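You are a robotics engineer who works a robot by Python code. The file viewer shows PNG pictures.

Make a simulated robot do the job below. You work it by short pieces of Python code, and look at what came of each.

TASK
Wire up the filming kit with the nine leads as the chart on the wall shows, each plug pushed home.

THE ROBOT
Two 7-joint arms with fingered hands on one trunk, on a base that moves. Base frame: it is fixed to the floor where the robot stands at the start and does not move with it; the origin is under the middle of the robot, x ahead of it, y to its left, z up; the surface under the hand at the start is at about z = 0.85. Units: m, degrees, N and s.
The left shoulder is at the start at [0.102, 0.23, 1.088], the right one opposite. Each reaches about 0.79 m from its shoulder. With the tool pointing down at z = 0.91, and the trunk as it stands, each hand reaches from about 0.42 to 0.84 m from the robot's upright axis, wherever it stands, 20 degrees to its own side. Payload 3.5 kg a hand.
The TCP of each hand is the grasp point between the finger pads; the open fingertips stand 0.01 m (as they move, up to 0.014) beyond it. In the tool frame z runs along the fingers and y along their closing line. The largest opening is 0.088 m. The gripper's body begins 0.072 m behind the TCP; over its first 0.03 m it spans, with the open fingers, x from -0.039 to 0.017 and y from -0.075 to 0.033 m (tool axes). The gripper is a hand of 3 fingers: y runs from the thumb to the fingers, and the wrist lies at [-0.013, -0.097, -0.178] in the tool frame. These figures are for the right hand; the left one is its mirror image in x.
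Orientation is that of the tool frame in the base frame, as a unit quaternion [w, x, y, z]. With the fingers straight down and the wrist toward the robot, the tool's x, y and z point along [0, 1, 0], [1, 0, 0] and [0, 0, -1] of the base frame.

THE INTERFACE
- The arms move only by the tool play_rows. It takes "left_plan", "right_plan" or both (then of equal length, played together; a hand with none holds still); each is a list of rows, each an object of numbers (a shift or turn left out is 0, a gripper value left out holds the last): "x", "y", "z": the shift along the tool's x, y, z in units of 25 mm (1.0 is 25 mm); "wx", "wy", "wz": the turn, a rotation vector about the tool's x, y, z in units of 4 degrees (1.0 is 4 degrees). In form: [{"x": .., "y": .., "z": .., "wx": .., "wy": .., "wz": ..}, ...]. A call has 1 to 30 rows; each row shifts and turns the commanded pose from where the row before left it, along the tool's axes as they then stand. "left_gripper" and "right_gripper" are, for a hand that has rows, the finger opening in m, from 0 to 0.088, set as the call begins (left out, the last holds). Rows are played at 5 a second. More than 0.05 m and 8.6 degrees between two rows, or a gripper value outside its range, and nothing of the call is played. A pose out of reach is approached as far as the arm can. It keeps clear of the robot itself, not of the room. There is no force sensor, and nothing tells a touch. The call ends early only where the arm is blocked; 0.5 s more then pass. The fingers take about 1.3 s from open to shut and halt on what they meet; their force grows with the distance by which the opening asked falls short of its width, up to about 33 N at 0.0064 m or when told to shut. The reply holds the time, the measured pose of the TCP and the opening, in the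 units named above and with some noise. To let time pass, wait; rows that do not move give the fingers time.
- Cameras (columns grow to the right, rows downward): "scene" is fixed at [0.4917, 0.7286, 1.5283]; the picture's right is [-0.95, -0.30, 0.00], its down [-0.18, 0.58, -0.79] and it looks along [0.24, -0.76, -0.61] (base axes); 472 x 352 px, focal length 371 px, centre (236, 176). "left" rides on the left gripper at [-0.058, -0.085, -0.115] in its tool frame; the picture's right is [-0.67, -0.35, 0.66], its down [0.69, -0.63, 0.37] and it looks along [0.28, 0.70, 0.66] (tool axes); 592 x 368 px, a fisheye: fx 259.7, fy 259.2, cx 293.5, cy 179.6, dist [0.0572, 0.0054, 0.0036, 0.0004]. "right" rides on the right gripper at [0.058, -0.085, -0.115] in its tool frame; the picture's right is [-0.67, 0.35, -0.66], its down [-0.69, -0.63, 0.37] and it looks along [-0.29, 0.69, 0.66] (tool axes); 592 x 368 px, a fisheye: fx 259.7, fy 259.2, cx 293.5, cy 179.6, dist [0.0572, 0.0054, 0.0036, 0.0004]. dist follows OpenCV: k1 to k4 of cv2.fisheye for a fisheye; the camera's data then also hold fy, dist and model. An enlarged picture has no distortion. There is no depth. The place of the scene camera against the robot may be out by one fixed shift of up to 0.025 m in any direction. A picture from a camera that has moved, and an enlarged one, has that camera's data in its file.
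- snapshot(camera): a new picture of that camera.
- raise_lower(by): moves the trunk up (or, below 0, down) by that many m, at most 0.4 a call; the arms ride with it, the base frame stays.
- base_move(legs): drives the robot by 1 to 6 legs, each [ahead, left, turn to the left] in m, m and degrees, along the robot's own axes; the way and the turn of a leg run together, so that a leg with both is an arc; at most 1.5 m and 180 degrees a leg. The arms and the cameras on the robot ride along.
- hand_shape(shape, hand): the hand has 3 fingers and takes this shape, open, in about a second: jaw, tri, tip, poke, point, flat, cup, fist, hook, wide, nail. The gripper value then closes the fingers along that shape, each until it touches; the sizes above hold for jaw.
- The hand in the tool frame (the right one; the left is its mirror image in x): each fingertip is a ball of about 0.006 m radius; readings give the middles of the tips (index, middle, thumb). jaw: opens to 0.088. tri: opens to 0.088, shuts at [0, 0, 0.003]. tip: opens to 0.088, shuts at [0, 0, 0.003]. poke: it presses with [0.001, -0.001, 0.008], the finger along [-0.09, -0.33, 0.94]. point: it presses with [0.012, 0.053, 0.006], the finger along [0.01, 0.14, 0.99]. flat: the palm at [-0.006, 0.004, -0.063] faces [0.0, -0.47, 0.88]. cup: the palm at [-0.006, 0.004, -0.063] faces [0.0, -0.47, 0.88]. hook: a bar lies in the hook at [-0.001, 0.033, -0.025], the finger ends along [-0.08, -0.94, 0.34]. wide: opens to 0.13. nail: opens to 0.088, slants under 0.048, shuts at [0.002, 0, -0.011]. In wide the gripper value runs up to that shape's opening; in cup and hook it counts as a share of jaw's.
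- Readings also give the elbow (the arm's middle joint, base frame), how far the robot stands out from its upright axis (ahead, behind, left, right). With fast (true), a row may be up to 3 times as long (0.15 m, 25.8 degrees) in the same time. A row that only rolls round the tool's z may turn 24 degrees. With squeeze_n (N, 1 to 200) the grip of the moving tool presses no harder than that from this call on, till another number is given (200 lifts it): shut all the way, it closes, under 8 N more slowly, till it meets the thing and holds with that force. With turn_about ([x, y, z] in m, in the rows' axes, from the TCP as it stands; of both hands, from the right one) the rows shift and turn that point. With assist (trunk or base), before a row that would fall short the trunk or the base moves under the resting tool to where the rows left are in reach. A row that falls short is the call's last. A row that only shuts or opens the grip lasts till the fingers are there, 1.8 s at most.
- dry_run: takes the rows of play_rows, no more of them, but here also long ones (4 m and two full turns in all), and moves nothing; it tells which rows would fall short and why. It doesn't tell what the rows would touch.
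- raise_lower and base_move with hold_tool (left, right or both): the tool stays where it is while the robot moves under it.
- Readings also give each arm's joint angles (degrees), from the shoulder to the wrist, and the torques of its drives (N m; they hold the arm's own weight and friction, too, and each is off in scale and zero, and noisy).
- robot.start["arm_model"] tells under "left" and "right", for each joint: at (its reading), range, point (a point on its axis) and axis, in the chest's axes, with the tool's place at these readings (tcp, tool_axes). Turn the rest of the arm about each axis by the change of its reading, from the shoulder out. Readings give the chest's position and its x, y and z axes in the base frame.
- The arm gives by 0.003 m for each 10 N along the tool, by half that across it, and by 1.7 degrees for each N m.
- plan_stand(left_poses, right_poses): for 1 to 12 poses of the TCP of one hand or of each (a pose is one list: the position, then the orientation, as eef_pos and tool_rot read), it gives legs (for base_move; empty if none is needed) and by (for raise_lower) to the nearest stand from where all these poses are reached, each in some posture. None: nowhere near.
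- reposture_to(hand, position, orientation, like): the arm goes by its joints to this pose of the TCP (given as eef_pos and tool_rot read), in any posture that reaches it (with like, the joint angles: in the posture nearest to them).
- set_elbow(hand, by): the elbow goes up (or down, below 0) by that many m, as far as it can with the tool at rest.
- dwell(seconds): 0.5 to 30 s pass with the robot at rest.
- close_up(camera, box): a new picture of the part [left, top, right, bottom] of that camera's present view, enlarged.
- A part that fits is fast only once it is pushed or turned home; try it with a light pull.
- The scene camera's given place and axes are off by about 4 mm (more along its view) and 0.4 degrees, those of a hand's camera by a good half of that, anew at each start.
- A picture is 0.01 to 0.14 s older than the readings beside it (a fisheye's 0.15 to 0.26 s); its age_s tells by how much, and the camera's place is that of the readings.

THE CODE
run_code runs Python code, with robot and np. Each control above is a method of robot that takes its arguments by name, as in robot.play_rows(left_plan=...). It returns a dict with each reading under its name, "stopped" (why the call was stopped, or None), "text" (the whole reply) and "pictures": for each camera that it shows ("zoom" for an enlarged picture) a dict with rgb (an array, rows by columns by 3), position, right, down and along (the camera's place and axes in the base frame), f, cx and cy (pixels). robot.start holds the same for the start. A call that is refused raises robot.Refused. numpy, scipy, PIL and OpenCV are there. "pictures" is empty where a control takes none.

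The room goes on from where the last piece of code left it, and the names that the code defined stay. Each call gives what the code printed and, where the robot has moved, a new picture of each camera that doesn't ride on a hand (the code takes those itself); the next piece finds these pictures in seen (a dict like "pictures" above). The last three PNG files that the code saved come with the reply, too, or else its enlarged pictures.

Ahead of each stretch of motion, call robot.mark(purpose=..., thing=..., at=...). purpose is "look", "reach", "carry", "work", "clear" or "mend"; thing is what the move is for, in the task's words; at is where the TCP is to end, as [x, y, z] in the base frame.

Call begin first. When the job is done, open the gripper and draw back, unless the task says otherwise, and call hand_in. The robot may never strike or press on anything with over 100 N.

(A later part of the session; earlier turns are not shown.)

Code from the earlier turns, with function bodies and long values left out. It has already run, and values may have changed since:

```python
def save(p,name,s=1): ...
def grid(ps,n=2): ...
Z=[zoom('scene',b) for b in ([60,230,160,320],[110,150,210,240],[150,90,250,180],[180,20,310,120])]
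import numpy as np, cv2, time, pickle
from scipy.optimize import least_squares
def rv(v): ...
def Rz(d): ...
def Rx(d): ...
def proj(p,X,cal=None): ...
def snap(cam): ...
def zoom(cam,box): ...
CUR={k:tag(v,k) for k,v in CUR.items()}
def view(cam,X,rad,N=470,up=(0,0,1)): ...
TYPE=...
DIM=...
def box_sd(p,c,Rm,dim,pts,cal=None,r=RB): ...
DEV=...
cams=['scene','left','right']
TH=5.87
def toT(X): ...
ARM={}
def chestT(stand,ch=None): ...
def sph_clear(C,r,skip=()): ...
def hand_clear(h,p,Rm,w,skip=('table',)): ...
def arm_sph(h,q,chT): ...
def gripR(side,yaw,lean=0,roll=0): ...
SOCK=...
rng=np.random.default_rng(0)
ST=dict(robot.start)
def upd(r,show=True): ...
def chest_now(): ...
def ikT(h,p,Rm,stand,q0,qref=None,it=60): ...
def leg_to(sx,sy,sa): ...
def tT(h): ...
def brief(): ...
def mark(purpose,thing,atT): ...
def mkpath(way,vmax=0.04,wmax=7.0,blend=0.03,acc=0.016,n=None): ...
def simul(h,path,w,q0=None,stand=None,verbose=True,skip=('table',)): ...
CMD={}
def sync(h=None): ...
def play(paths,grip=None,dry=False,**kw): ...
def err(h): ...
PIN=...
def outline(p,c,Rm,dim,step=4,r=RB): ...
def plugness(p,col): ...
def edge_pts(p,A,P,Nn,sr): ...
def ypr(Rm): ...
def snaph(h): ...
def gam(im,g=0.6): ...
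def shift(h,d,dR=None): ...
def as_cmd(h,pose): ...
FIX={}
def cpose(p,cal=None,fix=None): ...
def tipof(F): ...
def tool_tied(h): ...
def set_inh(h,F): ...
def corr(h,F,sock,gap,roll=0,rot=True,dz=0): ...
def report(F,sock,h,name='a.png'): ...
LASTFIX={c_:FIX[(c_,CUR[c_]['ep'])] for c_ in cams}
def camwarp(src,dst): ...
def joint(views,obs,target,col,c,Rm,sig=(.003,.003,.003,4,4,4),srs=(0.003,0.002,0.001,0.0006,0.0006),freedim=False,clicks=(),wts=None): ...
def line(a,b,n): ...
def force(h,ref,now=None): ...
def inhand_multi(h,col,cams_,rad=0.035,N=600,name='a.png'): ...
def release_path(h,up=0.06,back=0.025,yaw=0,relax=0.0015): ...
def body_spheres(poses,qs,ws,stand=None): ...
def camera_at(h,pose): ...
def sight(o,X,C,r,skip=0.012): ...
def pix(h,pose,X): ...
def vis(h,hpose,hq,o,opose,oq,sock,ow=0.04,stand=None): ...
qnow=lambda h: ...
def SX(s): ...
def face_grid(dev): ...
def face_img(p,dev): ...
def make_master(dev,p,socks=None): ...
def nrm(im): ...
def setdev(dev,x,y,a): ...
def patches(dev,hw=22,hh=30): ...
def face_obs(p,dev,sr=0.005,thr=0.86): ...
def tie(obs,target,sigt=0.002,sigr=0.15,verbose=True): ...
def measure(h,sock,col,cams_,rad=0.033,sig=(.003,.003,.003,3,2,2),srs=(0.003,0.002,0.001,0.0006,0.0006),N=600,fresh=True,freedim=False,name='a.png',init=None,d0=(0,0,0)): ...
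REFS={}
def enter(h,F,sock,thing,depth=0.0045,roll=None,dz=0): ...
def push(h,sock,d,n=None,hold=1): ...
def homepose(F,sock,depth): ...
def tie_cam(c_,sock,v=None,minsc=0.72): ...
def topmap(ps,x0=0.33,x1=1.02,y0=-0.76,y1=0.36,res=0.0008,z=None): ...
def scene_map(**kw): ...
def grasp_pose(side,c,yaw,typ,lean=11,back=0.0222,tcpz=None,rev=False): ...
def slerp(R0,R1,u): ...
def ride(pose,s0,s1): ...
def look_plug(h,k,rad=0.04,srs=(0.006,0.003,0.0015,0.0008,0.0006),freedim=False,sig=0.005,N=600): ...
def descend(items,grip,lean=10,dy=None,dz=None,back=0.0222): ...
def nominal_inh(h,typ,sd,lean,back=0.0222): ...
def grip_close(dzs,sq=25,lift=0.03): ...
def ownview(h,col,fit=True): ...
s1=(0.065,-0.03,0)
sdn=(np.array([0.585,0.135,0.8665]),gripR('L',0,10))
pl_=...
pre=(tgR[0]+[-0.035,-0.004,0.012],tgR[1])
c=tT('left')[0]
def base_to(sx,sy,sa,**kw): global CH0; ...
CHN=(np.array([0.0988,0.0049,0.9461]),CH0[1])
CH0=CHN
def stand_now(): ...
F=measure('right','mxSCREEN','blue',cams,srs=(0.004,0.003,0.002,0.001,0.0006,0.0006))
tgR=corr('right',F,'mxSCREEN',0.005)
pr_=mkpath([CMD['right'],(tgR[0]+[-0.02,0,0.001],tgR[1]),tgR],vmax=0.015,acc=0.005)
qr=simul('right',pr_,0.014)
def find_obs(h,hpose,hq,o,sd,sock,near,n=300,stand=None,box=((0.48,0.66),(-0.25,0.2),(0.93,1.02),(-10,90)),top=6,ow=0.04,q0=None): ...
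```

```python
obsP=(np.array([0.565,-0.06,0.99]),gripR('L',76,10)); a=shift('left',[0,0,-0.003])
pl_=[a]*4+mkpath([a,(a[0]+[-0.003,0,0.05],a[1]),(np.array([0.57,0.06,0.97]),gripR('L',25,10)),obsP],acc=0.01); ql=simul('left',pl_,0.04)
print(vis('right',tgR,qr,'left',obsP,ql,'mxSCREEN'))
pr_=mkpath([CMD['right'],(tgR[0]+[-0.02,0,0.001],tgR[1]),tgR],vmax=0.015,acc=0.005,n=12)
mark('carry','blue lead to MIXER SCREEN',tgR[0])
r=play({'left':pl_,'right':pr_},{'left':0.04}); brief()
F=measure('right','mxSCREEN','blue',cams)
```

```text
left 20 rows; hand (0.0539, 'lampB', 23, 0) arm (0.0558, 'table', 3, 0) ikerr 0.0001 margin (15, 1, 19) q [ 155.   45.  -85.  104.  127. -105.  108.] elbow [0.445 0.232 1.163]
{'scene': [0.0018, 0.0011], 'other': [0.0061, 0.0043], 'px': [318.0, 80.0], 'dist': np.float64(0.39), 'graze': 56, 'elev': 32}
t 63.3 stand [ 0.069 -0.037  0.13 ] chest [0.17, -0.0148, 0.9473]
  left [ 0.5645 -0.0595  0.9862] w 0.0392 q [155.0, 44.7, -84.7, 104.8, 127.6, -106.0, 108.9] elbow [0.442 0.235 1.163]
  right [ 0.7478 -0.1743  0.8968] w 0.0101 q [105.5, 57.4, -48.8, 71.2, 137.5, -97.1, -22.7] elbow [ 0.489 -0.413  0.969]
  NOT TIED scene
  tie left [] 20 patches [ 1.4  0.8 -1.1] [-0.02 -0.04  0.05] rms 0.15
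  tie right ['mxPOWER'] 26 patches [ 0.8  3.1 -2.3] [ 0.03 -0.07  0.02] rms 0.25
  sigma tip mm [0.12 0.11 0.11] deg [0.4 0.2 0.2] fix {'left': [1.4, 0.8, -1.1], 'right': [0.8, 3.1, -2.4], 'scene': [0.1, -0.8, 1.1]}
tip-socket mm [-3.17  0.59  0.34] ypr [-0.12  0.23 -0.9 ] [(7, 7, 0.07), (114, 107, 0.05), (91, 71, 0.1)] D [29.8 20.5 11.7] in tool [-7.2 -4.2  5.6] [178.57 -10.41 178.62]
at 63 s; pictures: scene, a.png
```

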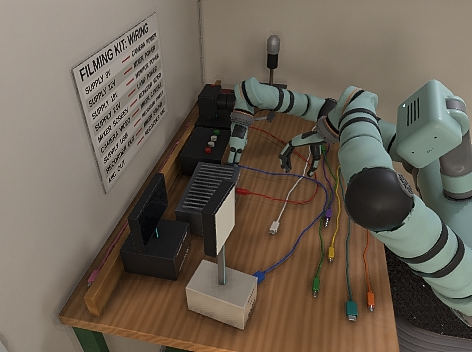

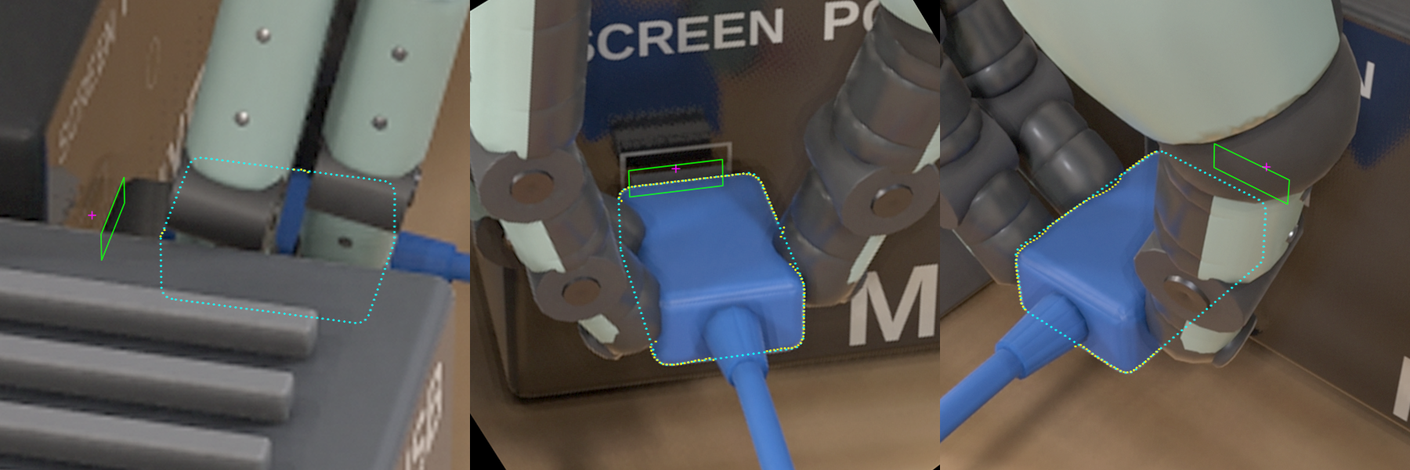

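```python
enter('right',F,'mxSCREEN','blue plug into MIXER SCREEN')
F=measure('right','mxSCREEN','blue',['left','right'],srs=(0.002,0.001,0.0006,0.0006))
```

```text
force [ 5.1 -0.4 -0.7]
  tie left [] 21 patches [ 2.   0.5 -2.4] [ 0.04 -0.05  0.05] rms 0.22
  tie right ['mxPOWER'] 23 patches [ 0.1  4.7 -1.7] [ 0.05 -0.05  0.03] rms 0.23
  sigma tip mm [0.12 0.11 0.12] deg [0.4 0.2 0.2] fix {'left': [2.0, 0.5, -2.3], 'right': [0.2, 4.7, -1.7]}
tip-socket mm [ 1.49 -0.68 -0.  ] ypr [-0.18 -0.14 -0.14] [(114, 106, 0.05), (90, 73, 0.09)] D [29.8 20.5 11.7] in tool [-6.9 -4.3  5.5] [178.65 -10.35 178.75]
at 65 s; pictures: scene, a.png
```

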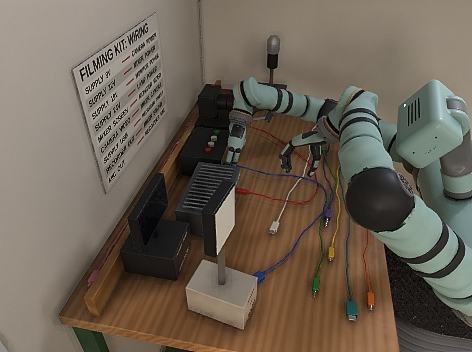

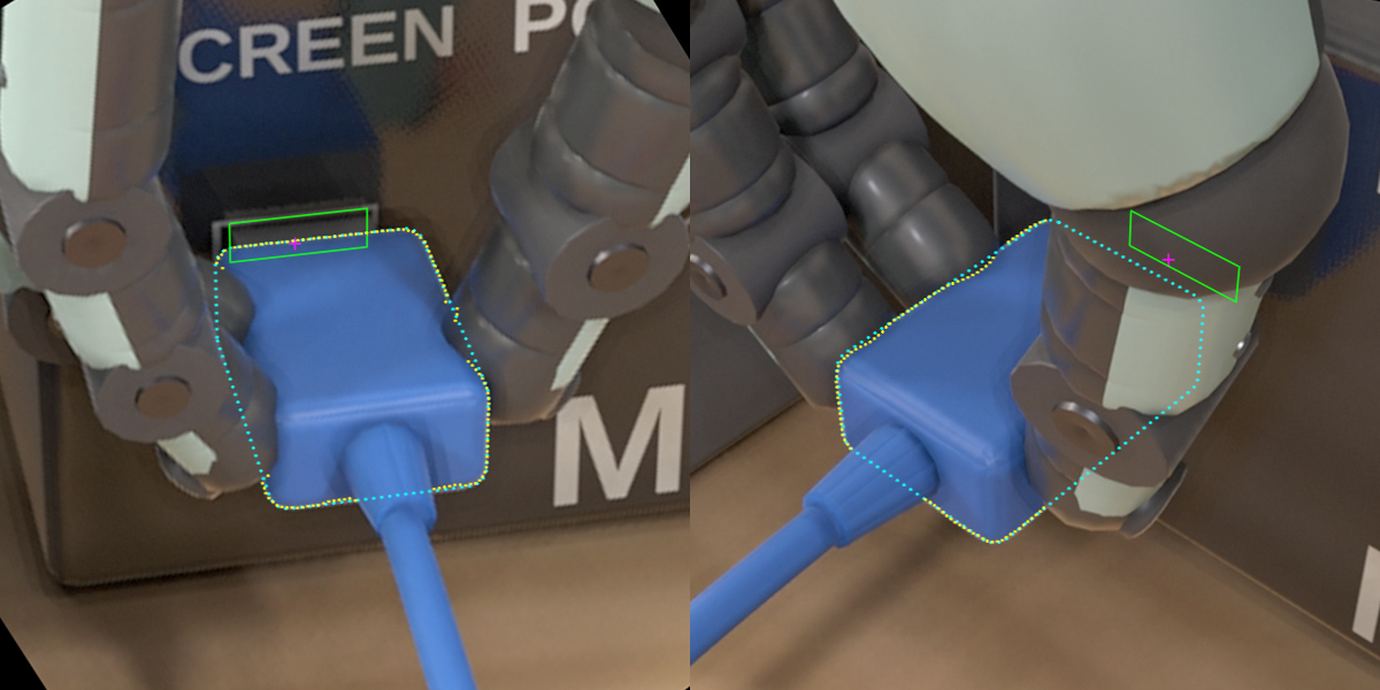

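```python
set_inh('right',F); a=shift('right',[0.0005,0.0005,0]); b=(a[0]+[0.0107,0,0],a[1])
r=play({'right':[a]+line(a,b,5)+[b]}); print(force('right',REFS['right']),err('right'))
F=measure('right','mxSCREEN','blue',['left','right'],srs=(0.003,0.002,0.001,0.0006,0.0006),d0=np.array([-0.002,0,0]))
```

```text
[13.1 -2.4 -0.3] (array([-4.8,  1.8,  3.5]), array([-0.13,  0.15,  0.22]))
  tie left [] 23 patches [ 0.4  0.5 -2.6] [-0.08 -0.    0.07] rms 0.19
  tie right ['mxPOWER'] 24 patches [-0.4  3.  -2.5] [ 0.04 -0.05  0.05] rms 0.27
  sigma tip mm [0.12 0.12 0.13] deg [0.4 0.2 0.2] fix {'left': [0.3, 0.5, -2.6], 'right': [-0.5, 3.1, -2.5]}
tip-socket mm [ 5.33 -0.66  0.08] ypr [-7.2   3.14  0.08] [(125, 100, 0.09), (88, 72, 0.12)] D [29.8 20.5 11.7] in tool [-4.1 -4.1  5.4] [-173.85  -13.25  177.59]
at 67 s; pictures: scene, a.png
```

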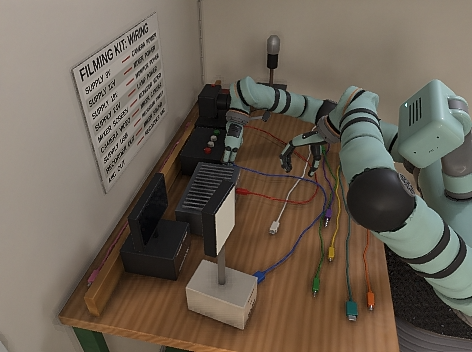

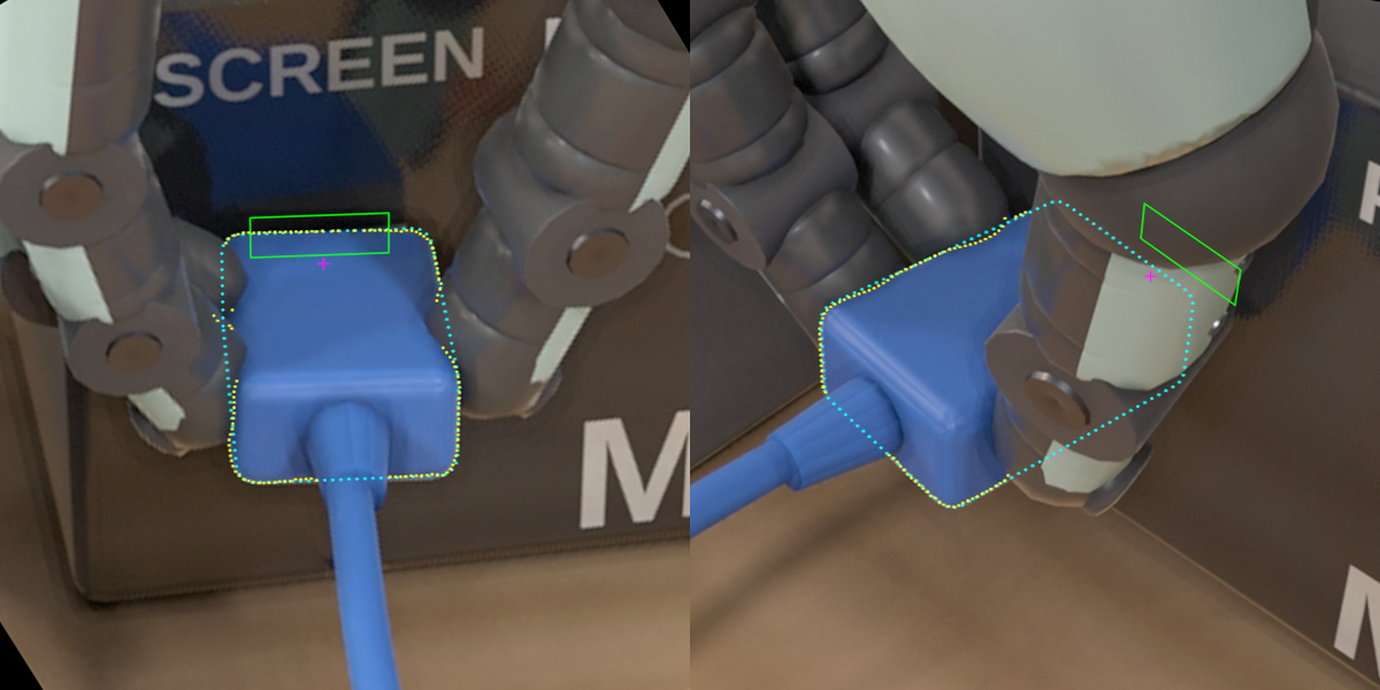

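```python
set_inh('right',F); a=CMD['right']; b=(a[0]+[0.0005,-0.0028,-0.0011],Rz(2)@a[1]); c=(b[0]+[0.003,0,0],b[1])
r=play({'right':line(a,b,2)+line(b,c,2)+[c]}); print(force('right',REFS['right']),err('right'))
F=measure('right','mxSCREEN','blue',['left','right'],sig=(.003,.003,.003,6,4,3),srs=(0.003,0.002,0.001,0.0006,0.0006))
```

```text
[14.1 -2.3 -1.2] (array([-3.2,  2.3,  3.8]), array([0.02, 0.22, 0.31]))
  tie left [] 21 patches [-0.3 -0.1 -3.4] [-0.15  0.03  0.09] rms 0.33
  tie right [] 24 patches [-1.5  3.3 -3.8] [ 0.01 -0.04  0.12] rms 0.38
  sigma tip mm [0.12 0.2  0.32] deg [0.5 0.5 0.3] fix {'left': [-0.3, -0.1, -3.4], 'right': [-1.4, 3.3, -3.9]}
tip-socket mm [ 9.6  -2.39  2.32] ypr [-4.09 -3.   -3.11] [(75, 61, 0.13), (91, 72, 0.07)] D [29.8 20.5 11.7] in tool [-4.3 -4.   4.3] [-174.98   -7.19  174.58]
at 68 s; pictures: scene, a.png
```

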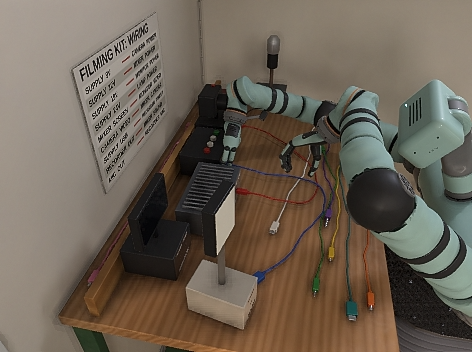

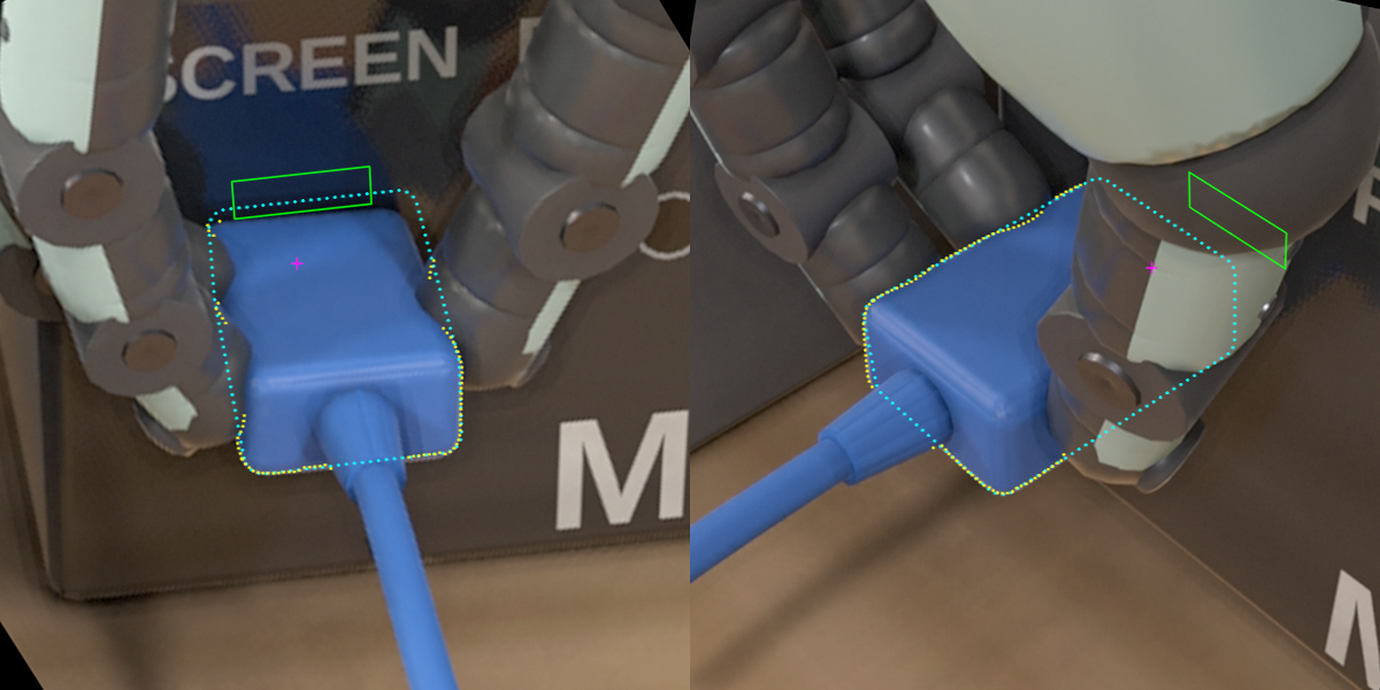

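```python
def seated(F,sock,h,depth0,name='a.png',srs=(0.002,0.001,0.0006,0.0006),R0=None):
    """fit with the pin held on the socket's axis"""
    Rs=Rz(SOCK[sock][2]); col=F['col']; D=np.array(DIM[TYPE[col]]); pl=PIN[TYPE[col]][2]; views=F['views']; As=[plugness(p,col) for p in views]
    R0=Rs@Rx(ypr(Rs.T@F['R'])[2] if TYPE[col] not in('usb','hd') else 0) if R0 is None else R0
    def pose(x):
        RR=rv(Rs@x[3:6])@R0; return SX(sock)+Rs@[0,x[1],x[2]]+RR[:,0]*(x[0]-pl-D[0]/2),RR
    x=np.array([depth0,0,0,0,0,0.]); sc=[np.linalg.norm(cpose(p)[0]-SX(sock))/p['f'] for p in views]
    for sr in srs:
        cc,RR=pose(x); E=[edge_pts(p,A,*outline(p,cc,RR,D,step=max(3,0.0005/s_)),sr/s_) for p,A,s_ in zip(views,As,sc)]; fs=max(sr/4,0.00015)
        def res(x):
            cc,RR=pose(x); r=[]
            for p,e,s_ in zip(views,E,sc):
                if len(e): d=box_sd(p,cc,RR,D,e)*s_; r.append(np.sign(d)*np.sqrt(np.log1p((d/fs)**2))*0.5)
            return np.concatenate(r+[x[1:3]/0.0002,x[3:]/np.radians(3)])
        x=least_squares(res,x,x_scale=[1e-3]*3+[0.03]*3,max_nfev=20).x
    cc,RR=pose(x); info=[]
    for p,e,s_ in zip(views,E,sc):
        d=box_sd(p,cc,RR,D,e)*s_ if len(e) else np.ones(1); info.append((len(e),int((np.abs(d)<0.0003).sum()),round(float(np.median(np.abs(d)))*1000,2)))
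    G=dict(F); G.update(c=cc,R=RR,E=E,info=info,D=D); report(G,sock,h,name); return G
G=seated(F,'mxSCREEN','right',0.008)
snap('scene'); FIX[('scene',CUR['scene']['ep'])]=np.zeros(6)
ob=tie_cam('scene','mxSOUND')
print([ (k[1],(v[:3]*1000).round(1).tolist()) for k,v in FIX.items() if k[0]=='scene'][-8:])
```

```text
tip-socket mm [ 9.79 -0.37 -0.14] ypr [-0.8   0.96 -1.04] [(82, 73, 0.09), (98, 85, 0.1)] D [29.8 20.5 11.7] in tool [-4.3 -3.4  5.2] [-178.16  -11.26  177.21]
  NOT TIED scene
[(19, [-0.5, 0.5, 1.4]), (20, [-0.6, 0.6, 1.7]), (21, [-0.1, -1.9, 0.3]), (27, [-0.1, -1.9, 0.3]), (28, [-0.1, -1.9, 0.3]), (30, [-0.3, -3.3, 0.3]), (31, [0.1, -0.8, 1.1]), (34, [0.0, 0.0, 0.0])]
at 68 s; pictures: a.png
```

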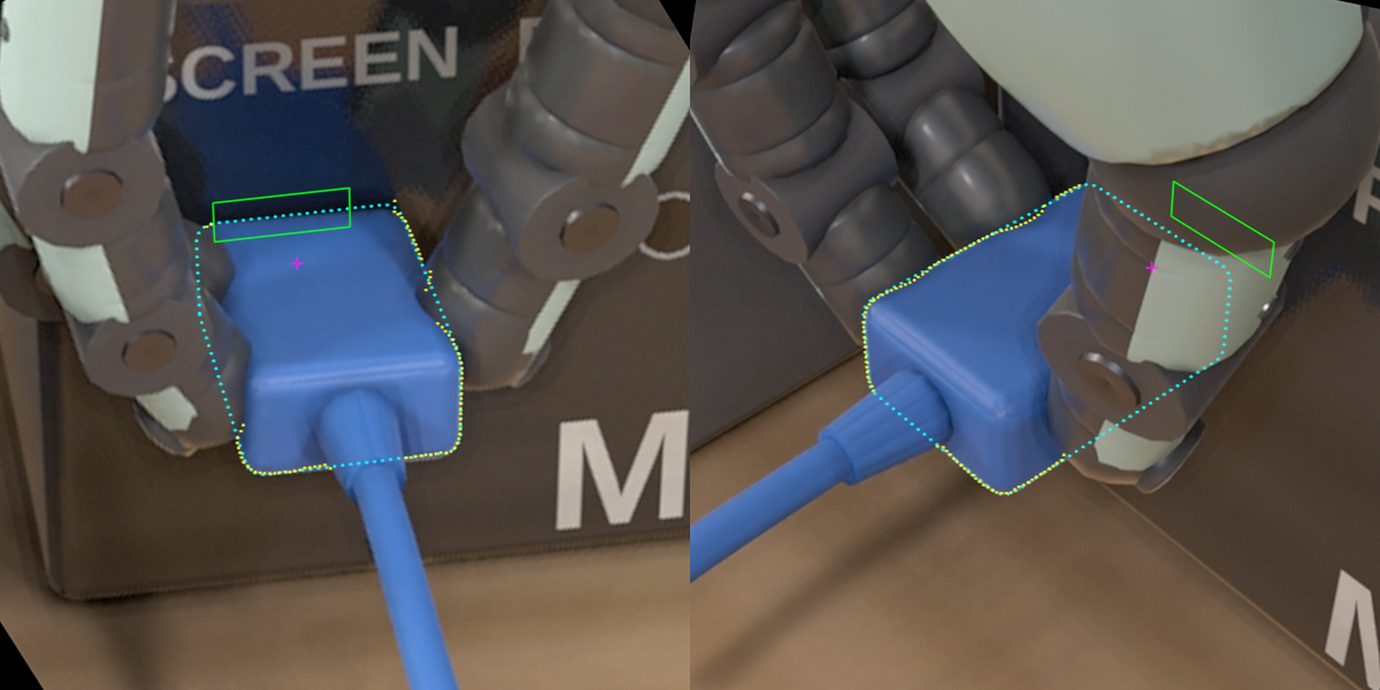

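```python
set_inh('right',G); push('right','mxSCREEN',0.0015,n=2)
F=measure('right','mxSCREEN','blue',['left','right'],srs=(0.001,0.0006),init=(G['c'],G['R'])); G=seated(F,'mxSCREEN','right',0.0095)
snap('scene'); z=zoom('scene',[150,90,250,180])
mix=np.dstack([Z[2]['rgb'][...,1],z['rgb'][...,1],z['rgb'][...,1]]); save(gam(mix),'b.png',2)
```

```text
force [13.3 -2.9 -0.8] err [-4.4  2.6  3. ]
  tie left [] 21 patches [-0.1 -0.4 -3.7] [-0.15  0.02  0.09] rms 0.34
  tie right [] 25 patches [-2.3  2.5 -2.8] [ 0.03 -0.    0.14] rms 0.39
  sigma tip mm [0.11 0.14 0.23] deg [0.5 0.4 0.2] fix {'left': [-0.1, -0.4, -3.7], 'right': [-2.3, 2.5, -2.7]}
tip-socket mm [ 9.78 -0.57 -0.18] ypr [-1.15  1.2  -1.17] [(79, 68, 0.07), (91, 79, 0.09)] D [29.8 20.5 11.7] in tool [-4.4 -3.5  5.1] [-177.8   -11.46  177.05]
tip-socket mm [ 9.81 -0.35 -0.11] ypr [-0.77  1.   -0.87] [(82, 74, 0.11), (96, 83, 0.1)] D [29.8 20.5 11.7] in tool [-4.4 -3.4  5.2] [-178.19  -11.27  177.42]
at 69 s; pictures: scene, a.png, b.png
```

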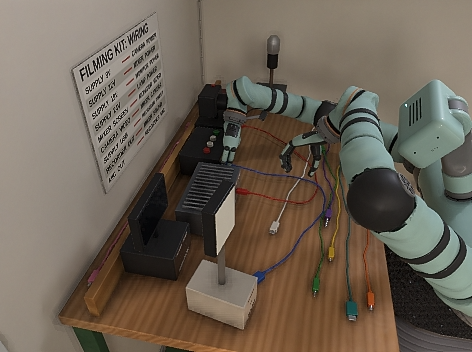

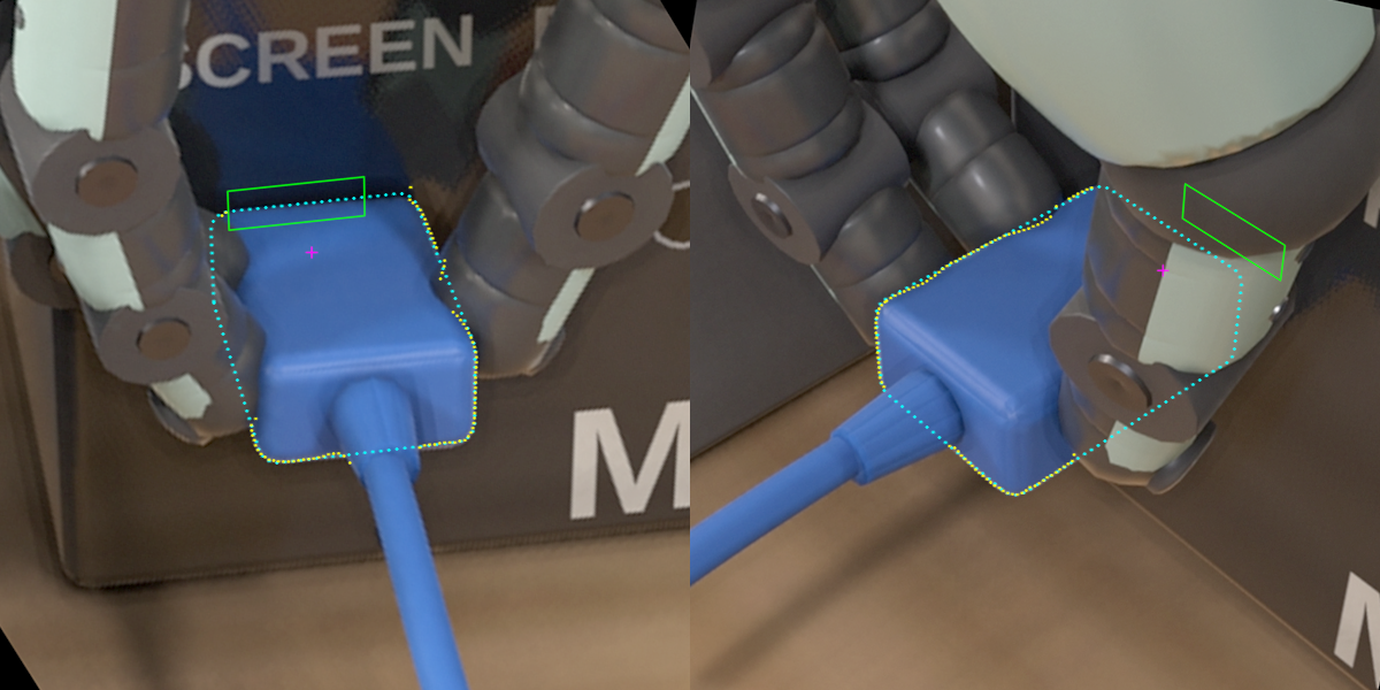

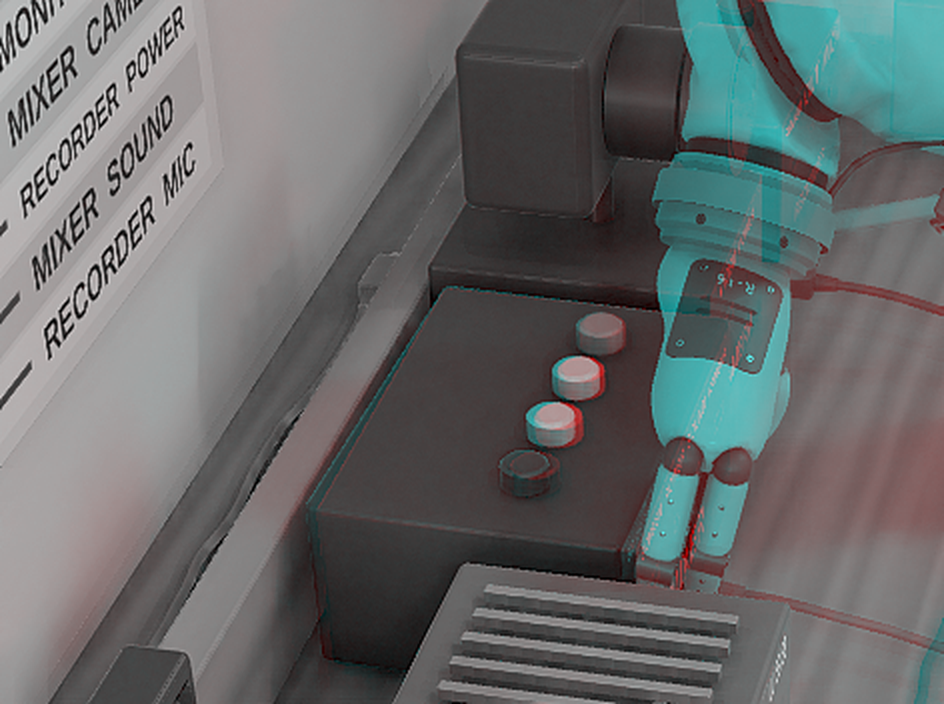

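```python
mark('work','blue plug in MIXER SCREEN, light pull',CMD['right'][0]-[0.0072,0,0])
push('right','mxSCREEN',-0.0072,n=3)
def refit_dev(dev,cams_,fresh=False):
    """new place and turn of a device that slid, from the tied cameras' view of its front"""
    l=DEV[dev]; x0,y0,a0=SOCK[l[0]]; Rs0=Rz(a0); X0=SX(l[0]); obs=[]
    for c_ in cams_:
        if fresh: snaph(c_) if c_!='scene' else snap(c_)
        key=(c_,CUR[c_]['ep']); FIX[key]=BASEFIX[c_].copy()
        for s in {l[0],l[-1]}: obs+=[(p,Rs0.T@(SX(X)-X0),uv,1 if isinstance(X,str) else 1.5) for p,X,uv in tie_cam(c_,s)]
    ks=sorted({(o[0]['cam'],o[0]['ep']) for o in obs})
    def res(x):
        for i,k in enumerate(ks): FIX[k]=BASEFIX[k[0]]+x[3+6*i:9+6*i]
        Q=Rz(a0+np.degrees(x[2])); r=[]
        for p,Xl,uv,w in obs:
            d=np.linalg.norm(cpose(p)[0]-X0); r+=list((proj(p,X0+[x[0],x[1],0]+Q@Xl)-uv)*d/p['f']/((0.00007+d*0.00012)*w))
        for i,k in enumerate(ks): r+=list(x[3+6*i:6+6*i]/(0.0007 if k[0]=='scene' else 0.0015))+list(x[6+6*i:9+6*i]/np.radians(0.02 if k[0]=='scene' else 0.1))
        return np.array(r)
    s=least_squares(res,np.zeros(3+6*len(ks)),x_scale=1e-3,loss='soft_l1'); x=s.x; sd=np.sqrt(np.diag(np.linalg.inv(s.jac.T@s.jac)))
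    print(dev,'shift mm',(x[:2]*1000).round(1),'turn',np.degrees(x[2]).round(2),'+-',np.degrees(sd[2]).round(2),'rms',np.sqrt(np.mean(s.fun**2)).round(2))
    setdev(dev,x0+x[0],y0+x[1],a0+np.degrees(x[2]))
BASEFIX={'scene':np.array([-0.0003,-0.0012,0.0009,0,0,0]),'left':np.array([0.0014,0.0012,-0.0012,0,0,0]),'right':np.array([0.0004,0.003,-0.0015,0,0,0])}
refit_dev('mixer',['left','right'],fresh=True); print(SOCK['mxSCREEN'])
F=measure('right','mxSCREEN','blue',['left','right'],srs=(0.001,0.0006),init=homepose(G,'mxSCREEN',0.009),fresh=False); G=seated(F,'mxSCREEN','right',0.009)
```

```text
force [ 0.4 -1.2 -2.3] err [0.  1.1 2.1]
  tie left [] 23 patches [ 0.5 -0.7 -2.9] [-0.18 -0.02  0.14] rms 0.46
  tie left [] 41 patches [-1.2 -4.1 -0.9] [-0.19  0.1   0.81] rms 0.53
  tie right [] 24 patches [-1.3  3.1 -0.4] [0.05 0.   0.16] rms 0.48
  tie right [] 27 patches [-0.3  1.6  0.2] [-0.02  0.04  1.01] rms 0.5
mixer shift mm [4.2 0.4] turn -1.82 +- 0.1 rms 0.41
(np.float64(0.7880354769193999), np.float64(-0.1770990863156806), np.float64(-1.8187884589469787))
  tie left [] 21 patches [ 1.3  0.5 -0.9] [-0.02 -0.03  0.04] rms 0.14
  tie right ['mxPOWER'] 24 patches [ 1.3  3.5 -0.2] [ 0.13 -0.02  0.02] rms 0.27
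  sigma tip mm [0.11 0.1  0.15] deg [0.5 0.3 0.2] fix {'left': [1.3, 0.5, -1.0], 'right': [1.3, 3.5, -0.2]}
tip-socket mm [ 8.53 -0.07  0.3 ] ypr [ 2.24 -0.1  -1.29] [(88, 79, 0.06), (95, 84, 0.09)] D [29.8 20.5 11.7] in tool [-6.2 -3.2  5.2] [-179.91  -10.43  177.22]
tip-socket mm [8.57 0.14 0.15] ypr [ 2.57  0.09 -0.82] [(92, 86, 0.07), (99, 87, 0.09)] D [29.8 20.5 11.7] in tool [-6.2 -3.1  5.3] [179.76 -10.62 177.75]
at 69 s; pictures: scene, a.png
```

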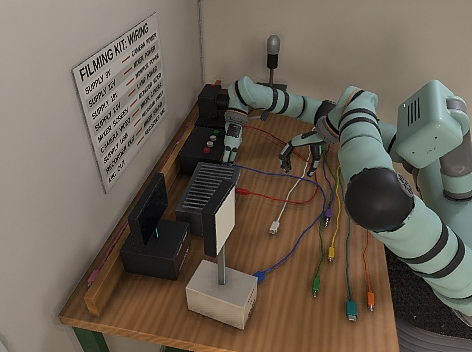

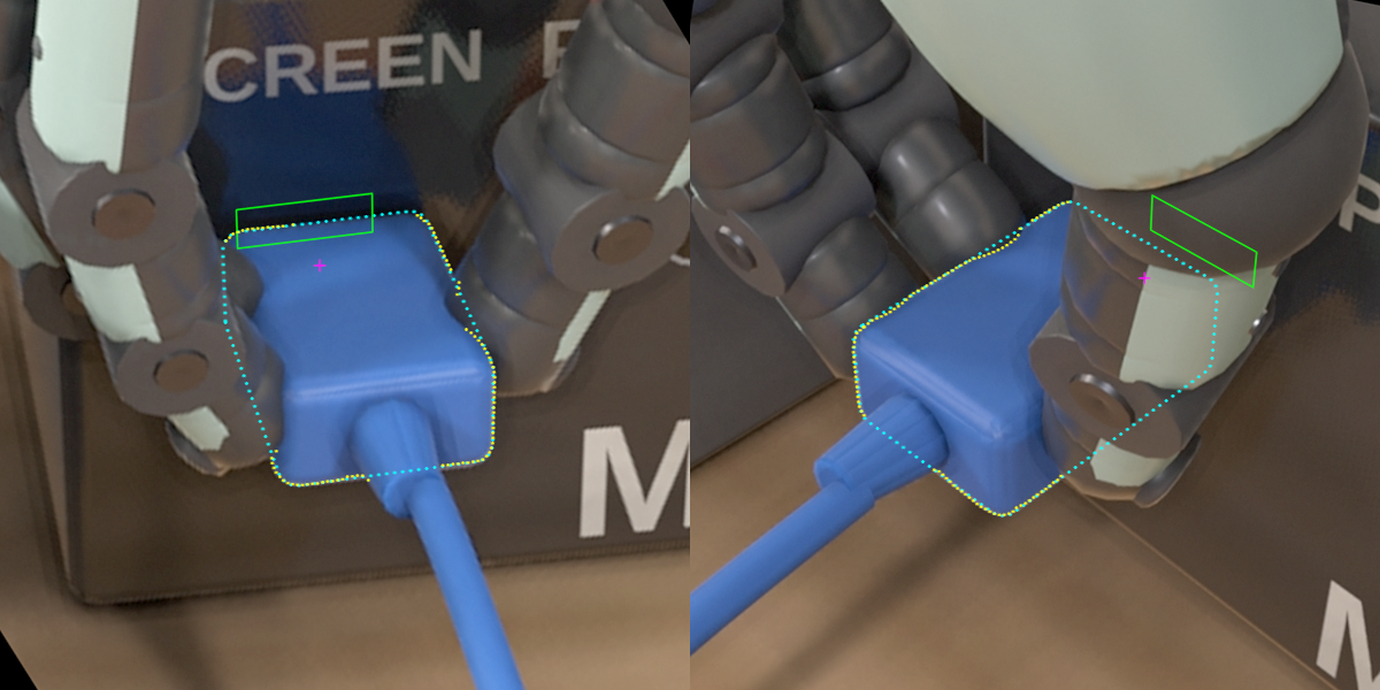

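```python
push('right','mxSCREEN',-0.0018,n=1)
F=measure('right','mxSCREEN','blue',['left','right'],srs=(0.001,0.0006),init=(G['c'],G['R'])); G=seated(F,'mxSCREEN','right',0.0086)
snap('scene'); FIX[('scene',CUR['scene']['ep'])]=BASEFIX['scene']
v=view('scene',[0.61,0.14,0.856],0.06,N=600); save(gam(v['rgb']),'b.png')
```

```text
force [-2.8 -0.1 -2.7] err [-0.1 -0.1  1.3]
  tie left [] 20 patches [ 1.3  0.3 -0.7] [-0.02 -0.04  0.02] rms 0.15
  tie right ['mxPOWER'] 23 patches [ 2.1  3.  -0.6] [ 0.06 -0.07  0.02] rms 0.27
  sigma tip mm [0.12 0.13 0.13] deg [0.5 0.2 0.3] fix {'left': [1.4, 0.2, -0.7], 'right': [2.1, 3.0, -0.6]}
tip-socket mm [7.94 0.43 0.15] ypr [ 5.94 -0.89 -1.9 ] [(101, 93, 0.07), (98, 83, 0.09)] D [29.8 20.5 11.7] in tool [-7.5 -3.2  5. ] [176.2   -9.62 177.32]
tip-socket mm [7.94 0.59 0.14] ypr [ 6.25 -0.93 -1.56] [(110, 104, 0.07), (103, 89, 0.09)] D [29.8 20.5 11.7] in tool [-7.5 -3.2  5.1] [175.88  -9.58 177.73]
at 70 s; pictures: scene, a.png, b.png
```

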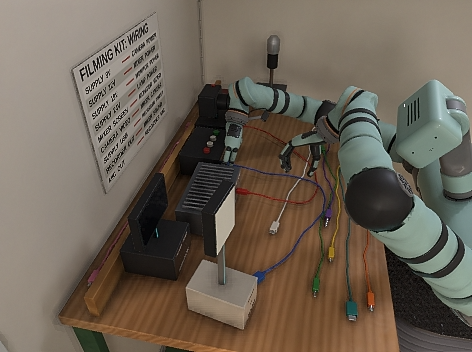

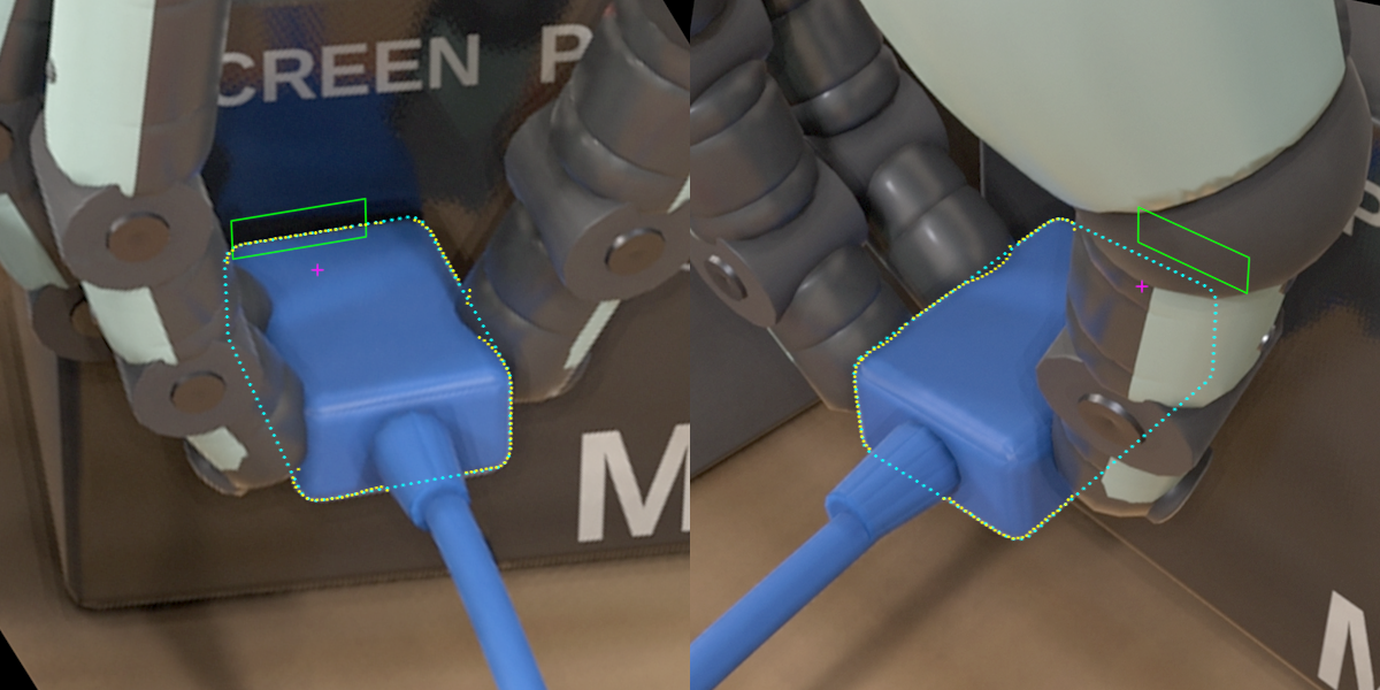

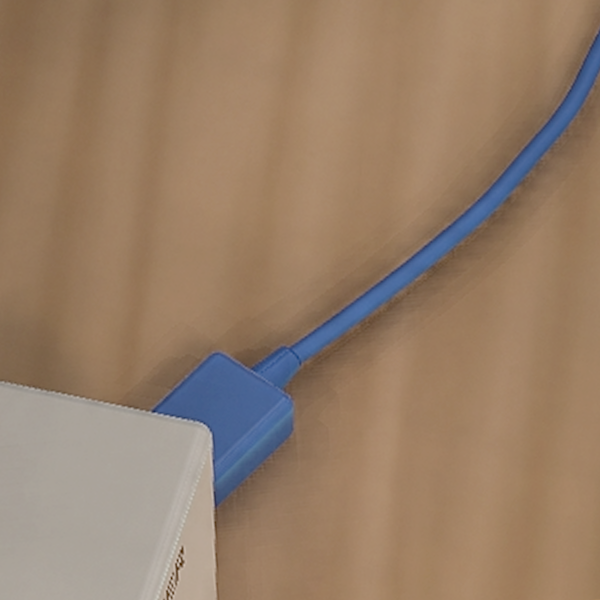

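```python
a=CMD['right']; b=(a[0]+[0.0080,0.0006,0.0005],a[1])
mark('work','blue plug into MIXER SCREEN',b[0])
r=play({'right':line(a,b,4)+[b]}); print(force('right',REFS['right']))
F=measure('right','mxSCREEN','blue',['left','right'],srs=(0.002,0.001,0.0006),init=(homepose(G,'mxSCREEN',0.0088)[0],Rz(-1.8))); G=seated(F,'mxSCREEN','right',0.0088)
```

```text
[11.4  0.1 -0.4]
  tie left [] 20 patches [ 1.4 -0.1 -0.3] [ 0.01 -0.05  0.03] rms 0.15
  tie right ['mxPOWER'] 24 patches [ 0.3  2.5 -3.3] [ 0.05 -0.03  0.03] rms 0.28
  sigma tip mm [0.11 0.15 0.13] deg [0.4 0.2 0.3] fix {'left': [1.4, -0.1, -0.3], 'right': [0.3, 2.5, -3.2]}
tip-socket mm [7.75 0.52 0.1 ] ypr [ 7.48  1.18 -1.64] [(103, 97, 0.06), (100, 86, 0.09)] D [29.8 20.5 11.7] in tool [-5.4 -3.5  5.3] [175.05 -11.51 177.79]
tip-socket mm [7.74 0.67 0.  ] ypr [ 7.73  1.4  -1.57] [(108, 101, 0.09), (107, 89, 0.1)] D [29.8 20.5 11.7] in tool [-5.4 -3.4  5.3] [174.8  -11.73 177.91]
at 71 s; pictures: scene, a.png
```

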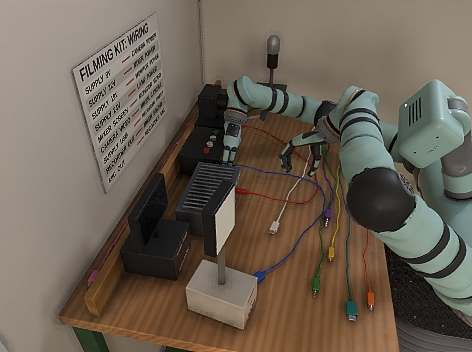

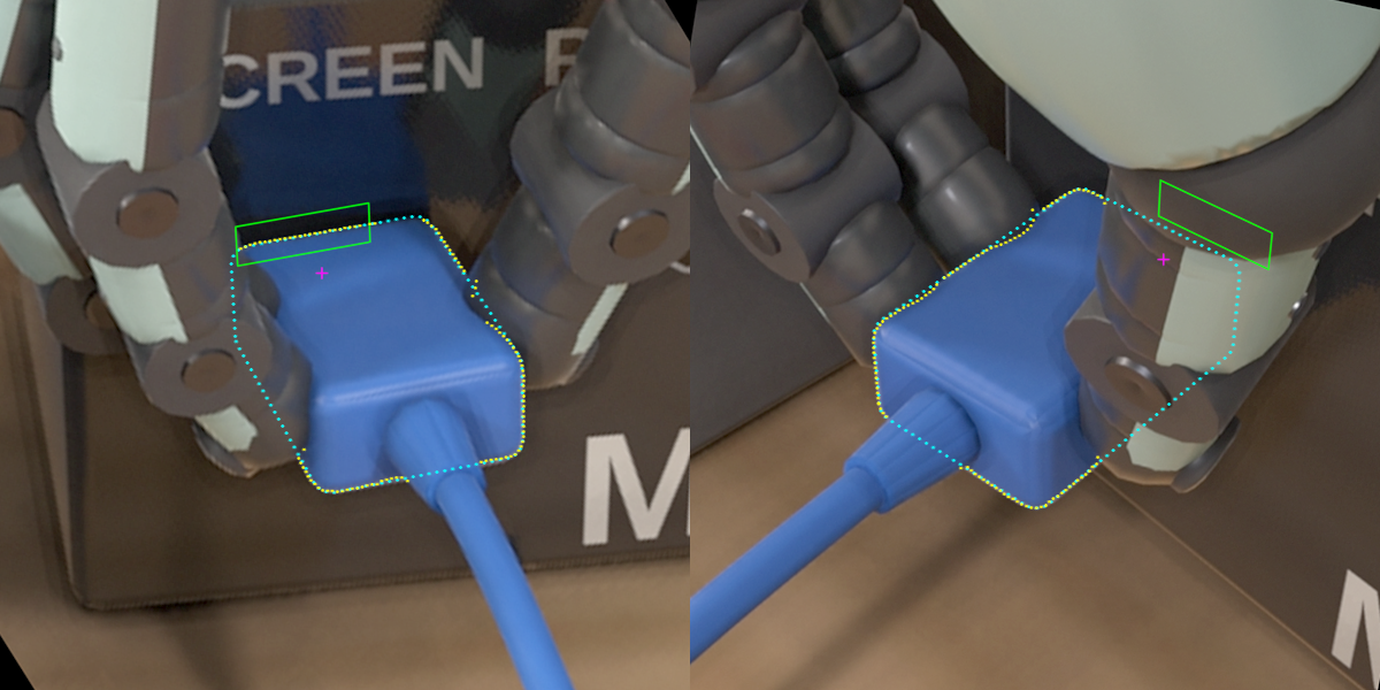

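```python
a=CMD['right']; b=(a[0]+[0.0012,0.0021,-0.0003],Rz(-3)@a[1])
r=play({'right':line(a,b,3)+[b]}); print(force('right',REFS['right']))
F=measure('right','mxSCREEN','blue',['left','right'],srs=(0.002,0.001,0.0006),init=(homepose(G,'mxSCREEN',0.0088)[0],Rz(0))); G=seated(F,'mxSCREEN','right',0.0088)
```

```text
[11.3 -1.8 -0.9]
  tie left [] 21 patches [ 1.  -0.6 -0.3] [ 0.02 -0.05  0.01] rms 0.16
  tie right [] 24 patches [ 0.4  1.6 -2.7] [0.18 0.01 0.05] rms 0.32
  sigma tip mm [0.11 0.17 0.15] deg [0.4 0.2 0.3] fix {'left': [1.2, -0.7, -0.4], 'right': [0.4, 1.6, -2.7]}
tip-socket mm [ 8.59  0.12 -0.14] ypr [ 4.31  0.97 -1.95] [(98, 89, 0.05), (100, 87, 0.08)] D [29.8 20.5 11.7] in tool [-4.4 -3.8  5. ] [175.38 -11.36 177.41]
tip-socket mm [ 8.61  0.38 -0.16] ypr [ 4.77  0.9  -1.99] [(102, 94, 0.07), (106, 91, 0.11)] D [29.8 20.5 11.7] in tool [-4.5 -3.7  5.1] [174.9  -11.3  177.45]
at 72 s; pictures: scene, a.png
```

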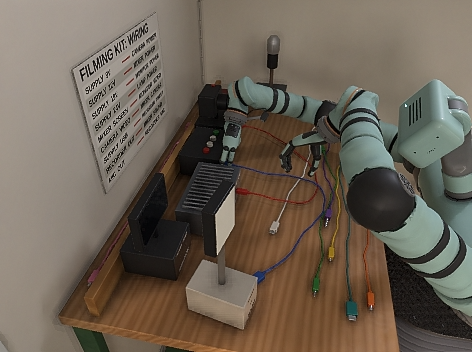

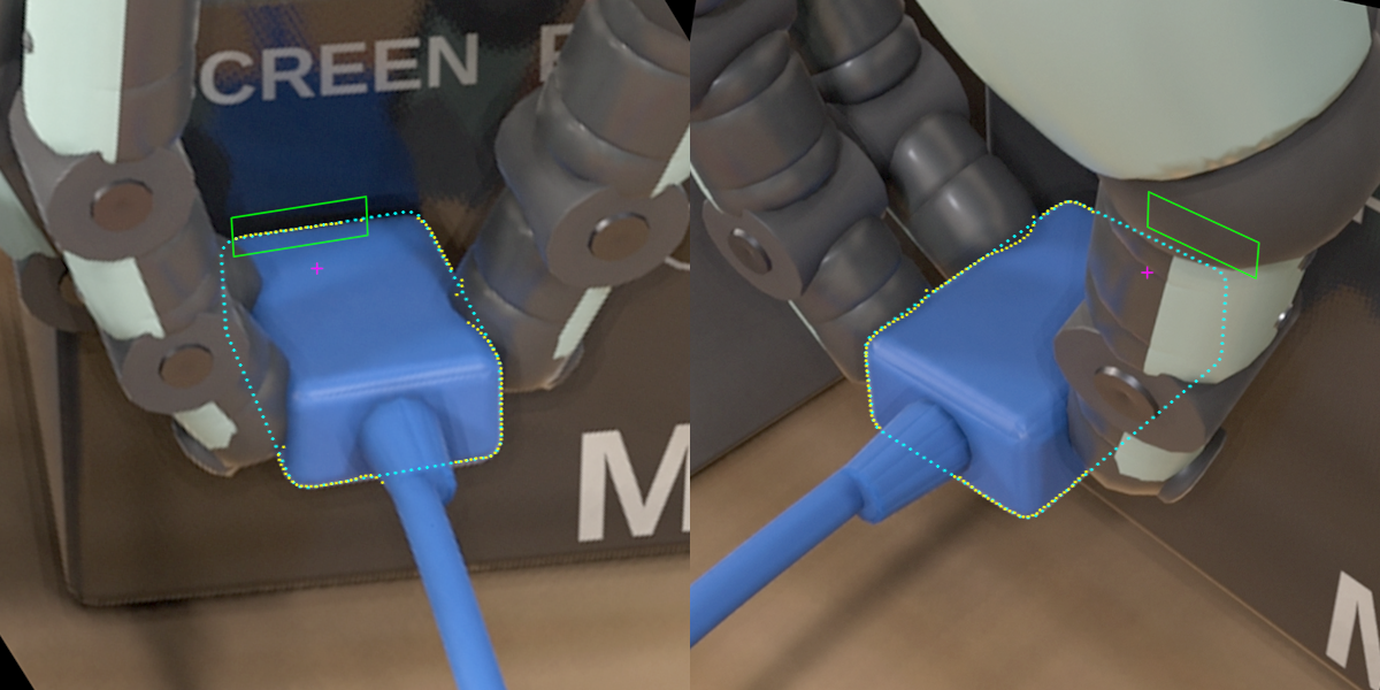

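```python
a=CMD['right']; b=(a[0]+[0.0008,0.0023,-0.0002],Rz(-1)@a[1])
r=play({'right':line(a,b,2)+[b]}); print(force('right',REFS['right']))
F=measure('right','mxSCREEN','blue',['left','right'],srs=(0.002,0.001,0.0006),init=(homepose(G,'mxSCREEN',0.0088)[0],Rz(-1))); G=seated(F,'mxSCREEN','right',0.0088)
```

```text
[10.6  1.4 -1.8]
  tie left [] 23 patches [ 1.4  0.  -0.4] [-0.   -0.06  0.05] rms 0.17
  tie right ['mxPOWER'] 25 patches [ 1.6  1.6 -1.2] [ 0.   -0.04  0.06] rms 0.28
  sigma tip mm [0.11 0.13 0.19] deg [0.5 0.3 0.2] fix {'left': [1.4, 0.0, -0.4], 'right': [1.7, 1.6, -1.2]}
tip-socket mm [8.76 0.02 0.36] ypr [ 1.25  0.27 -1.62] [(79, 71, 0.06), (97, 88, 0.08)] D [29.8 20.5 11.7] in tool [-4.5 -3.8  5.4] [177.39 -10.82 177.37]
tip-socket mm [8.77 0.03 0.04] ypr [ 1.27  0.8  -1.27] [(80, 74, 0.09), (101, 88, 0.09)] D [29.8 20.5 11.7] in tool [-4.5 -3.8  5.5] [177.38 -11.36 177.73]
at 73 s; pictures: scene, a.png
```

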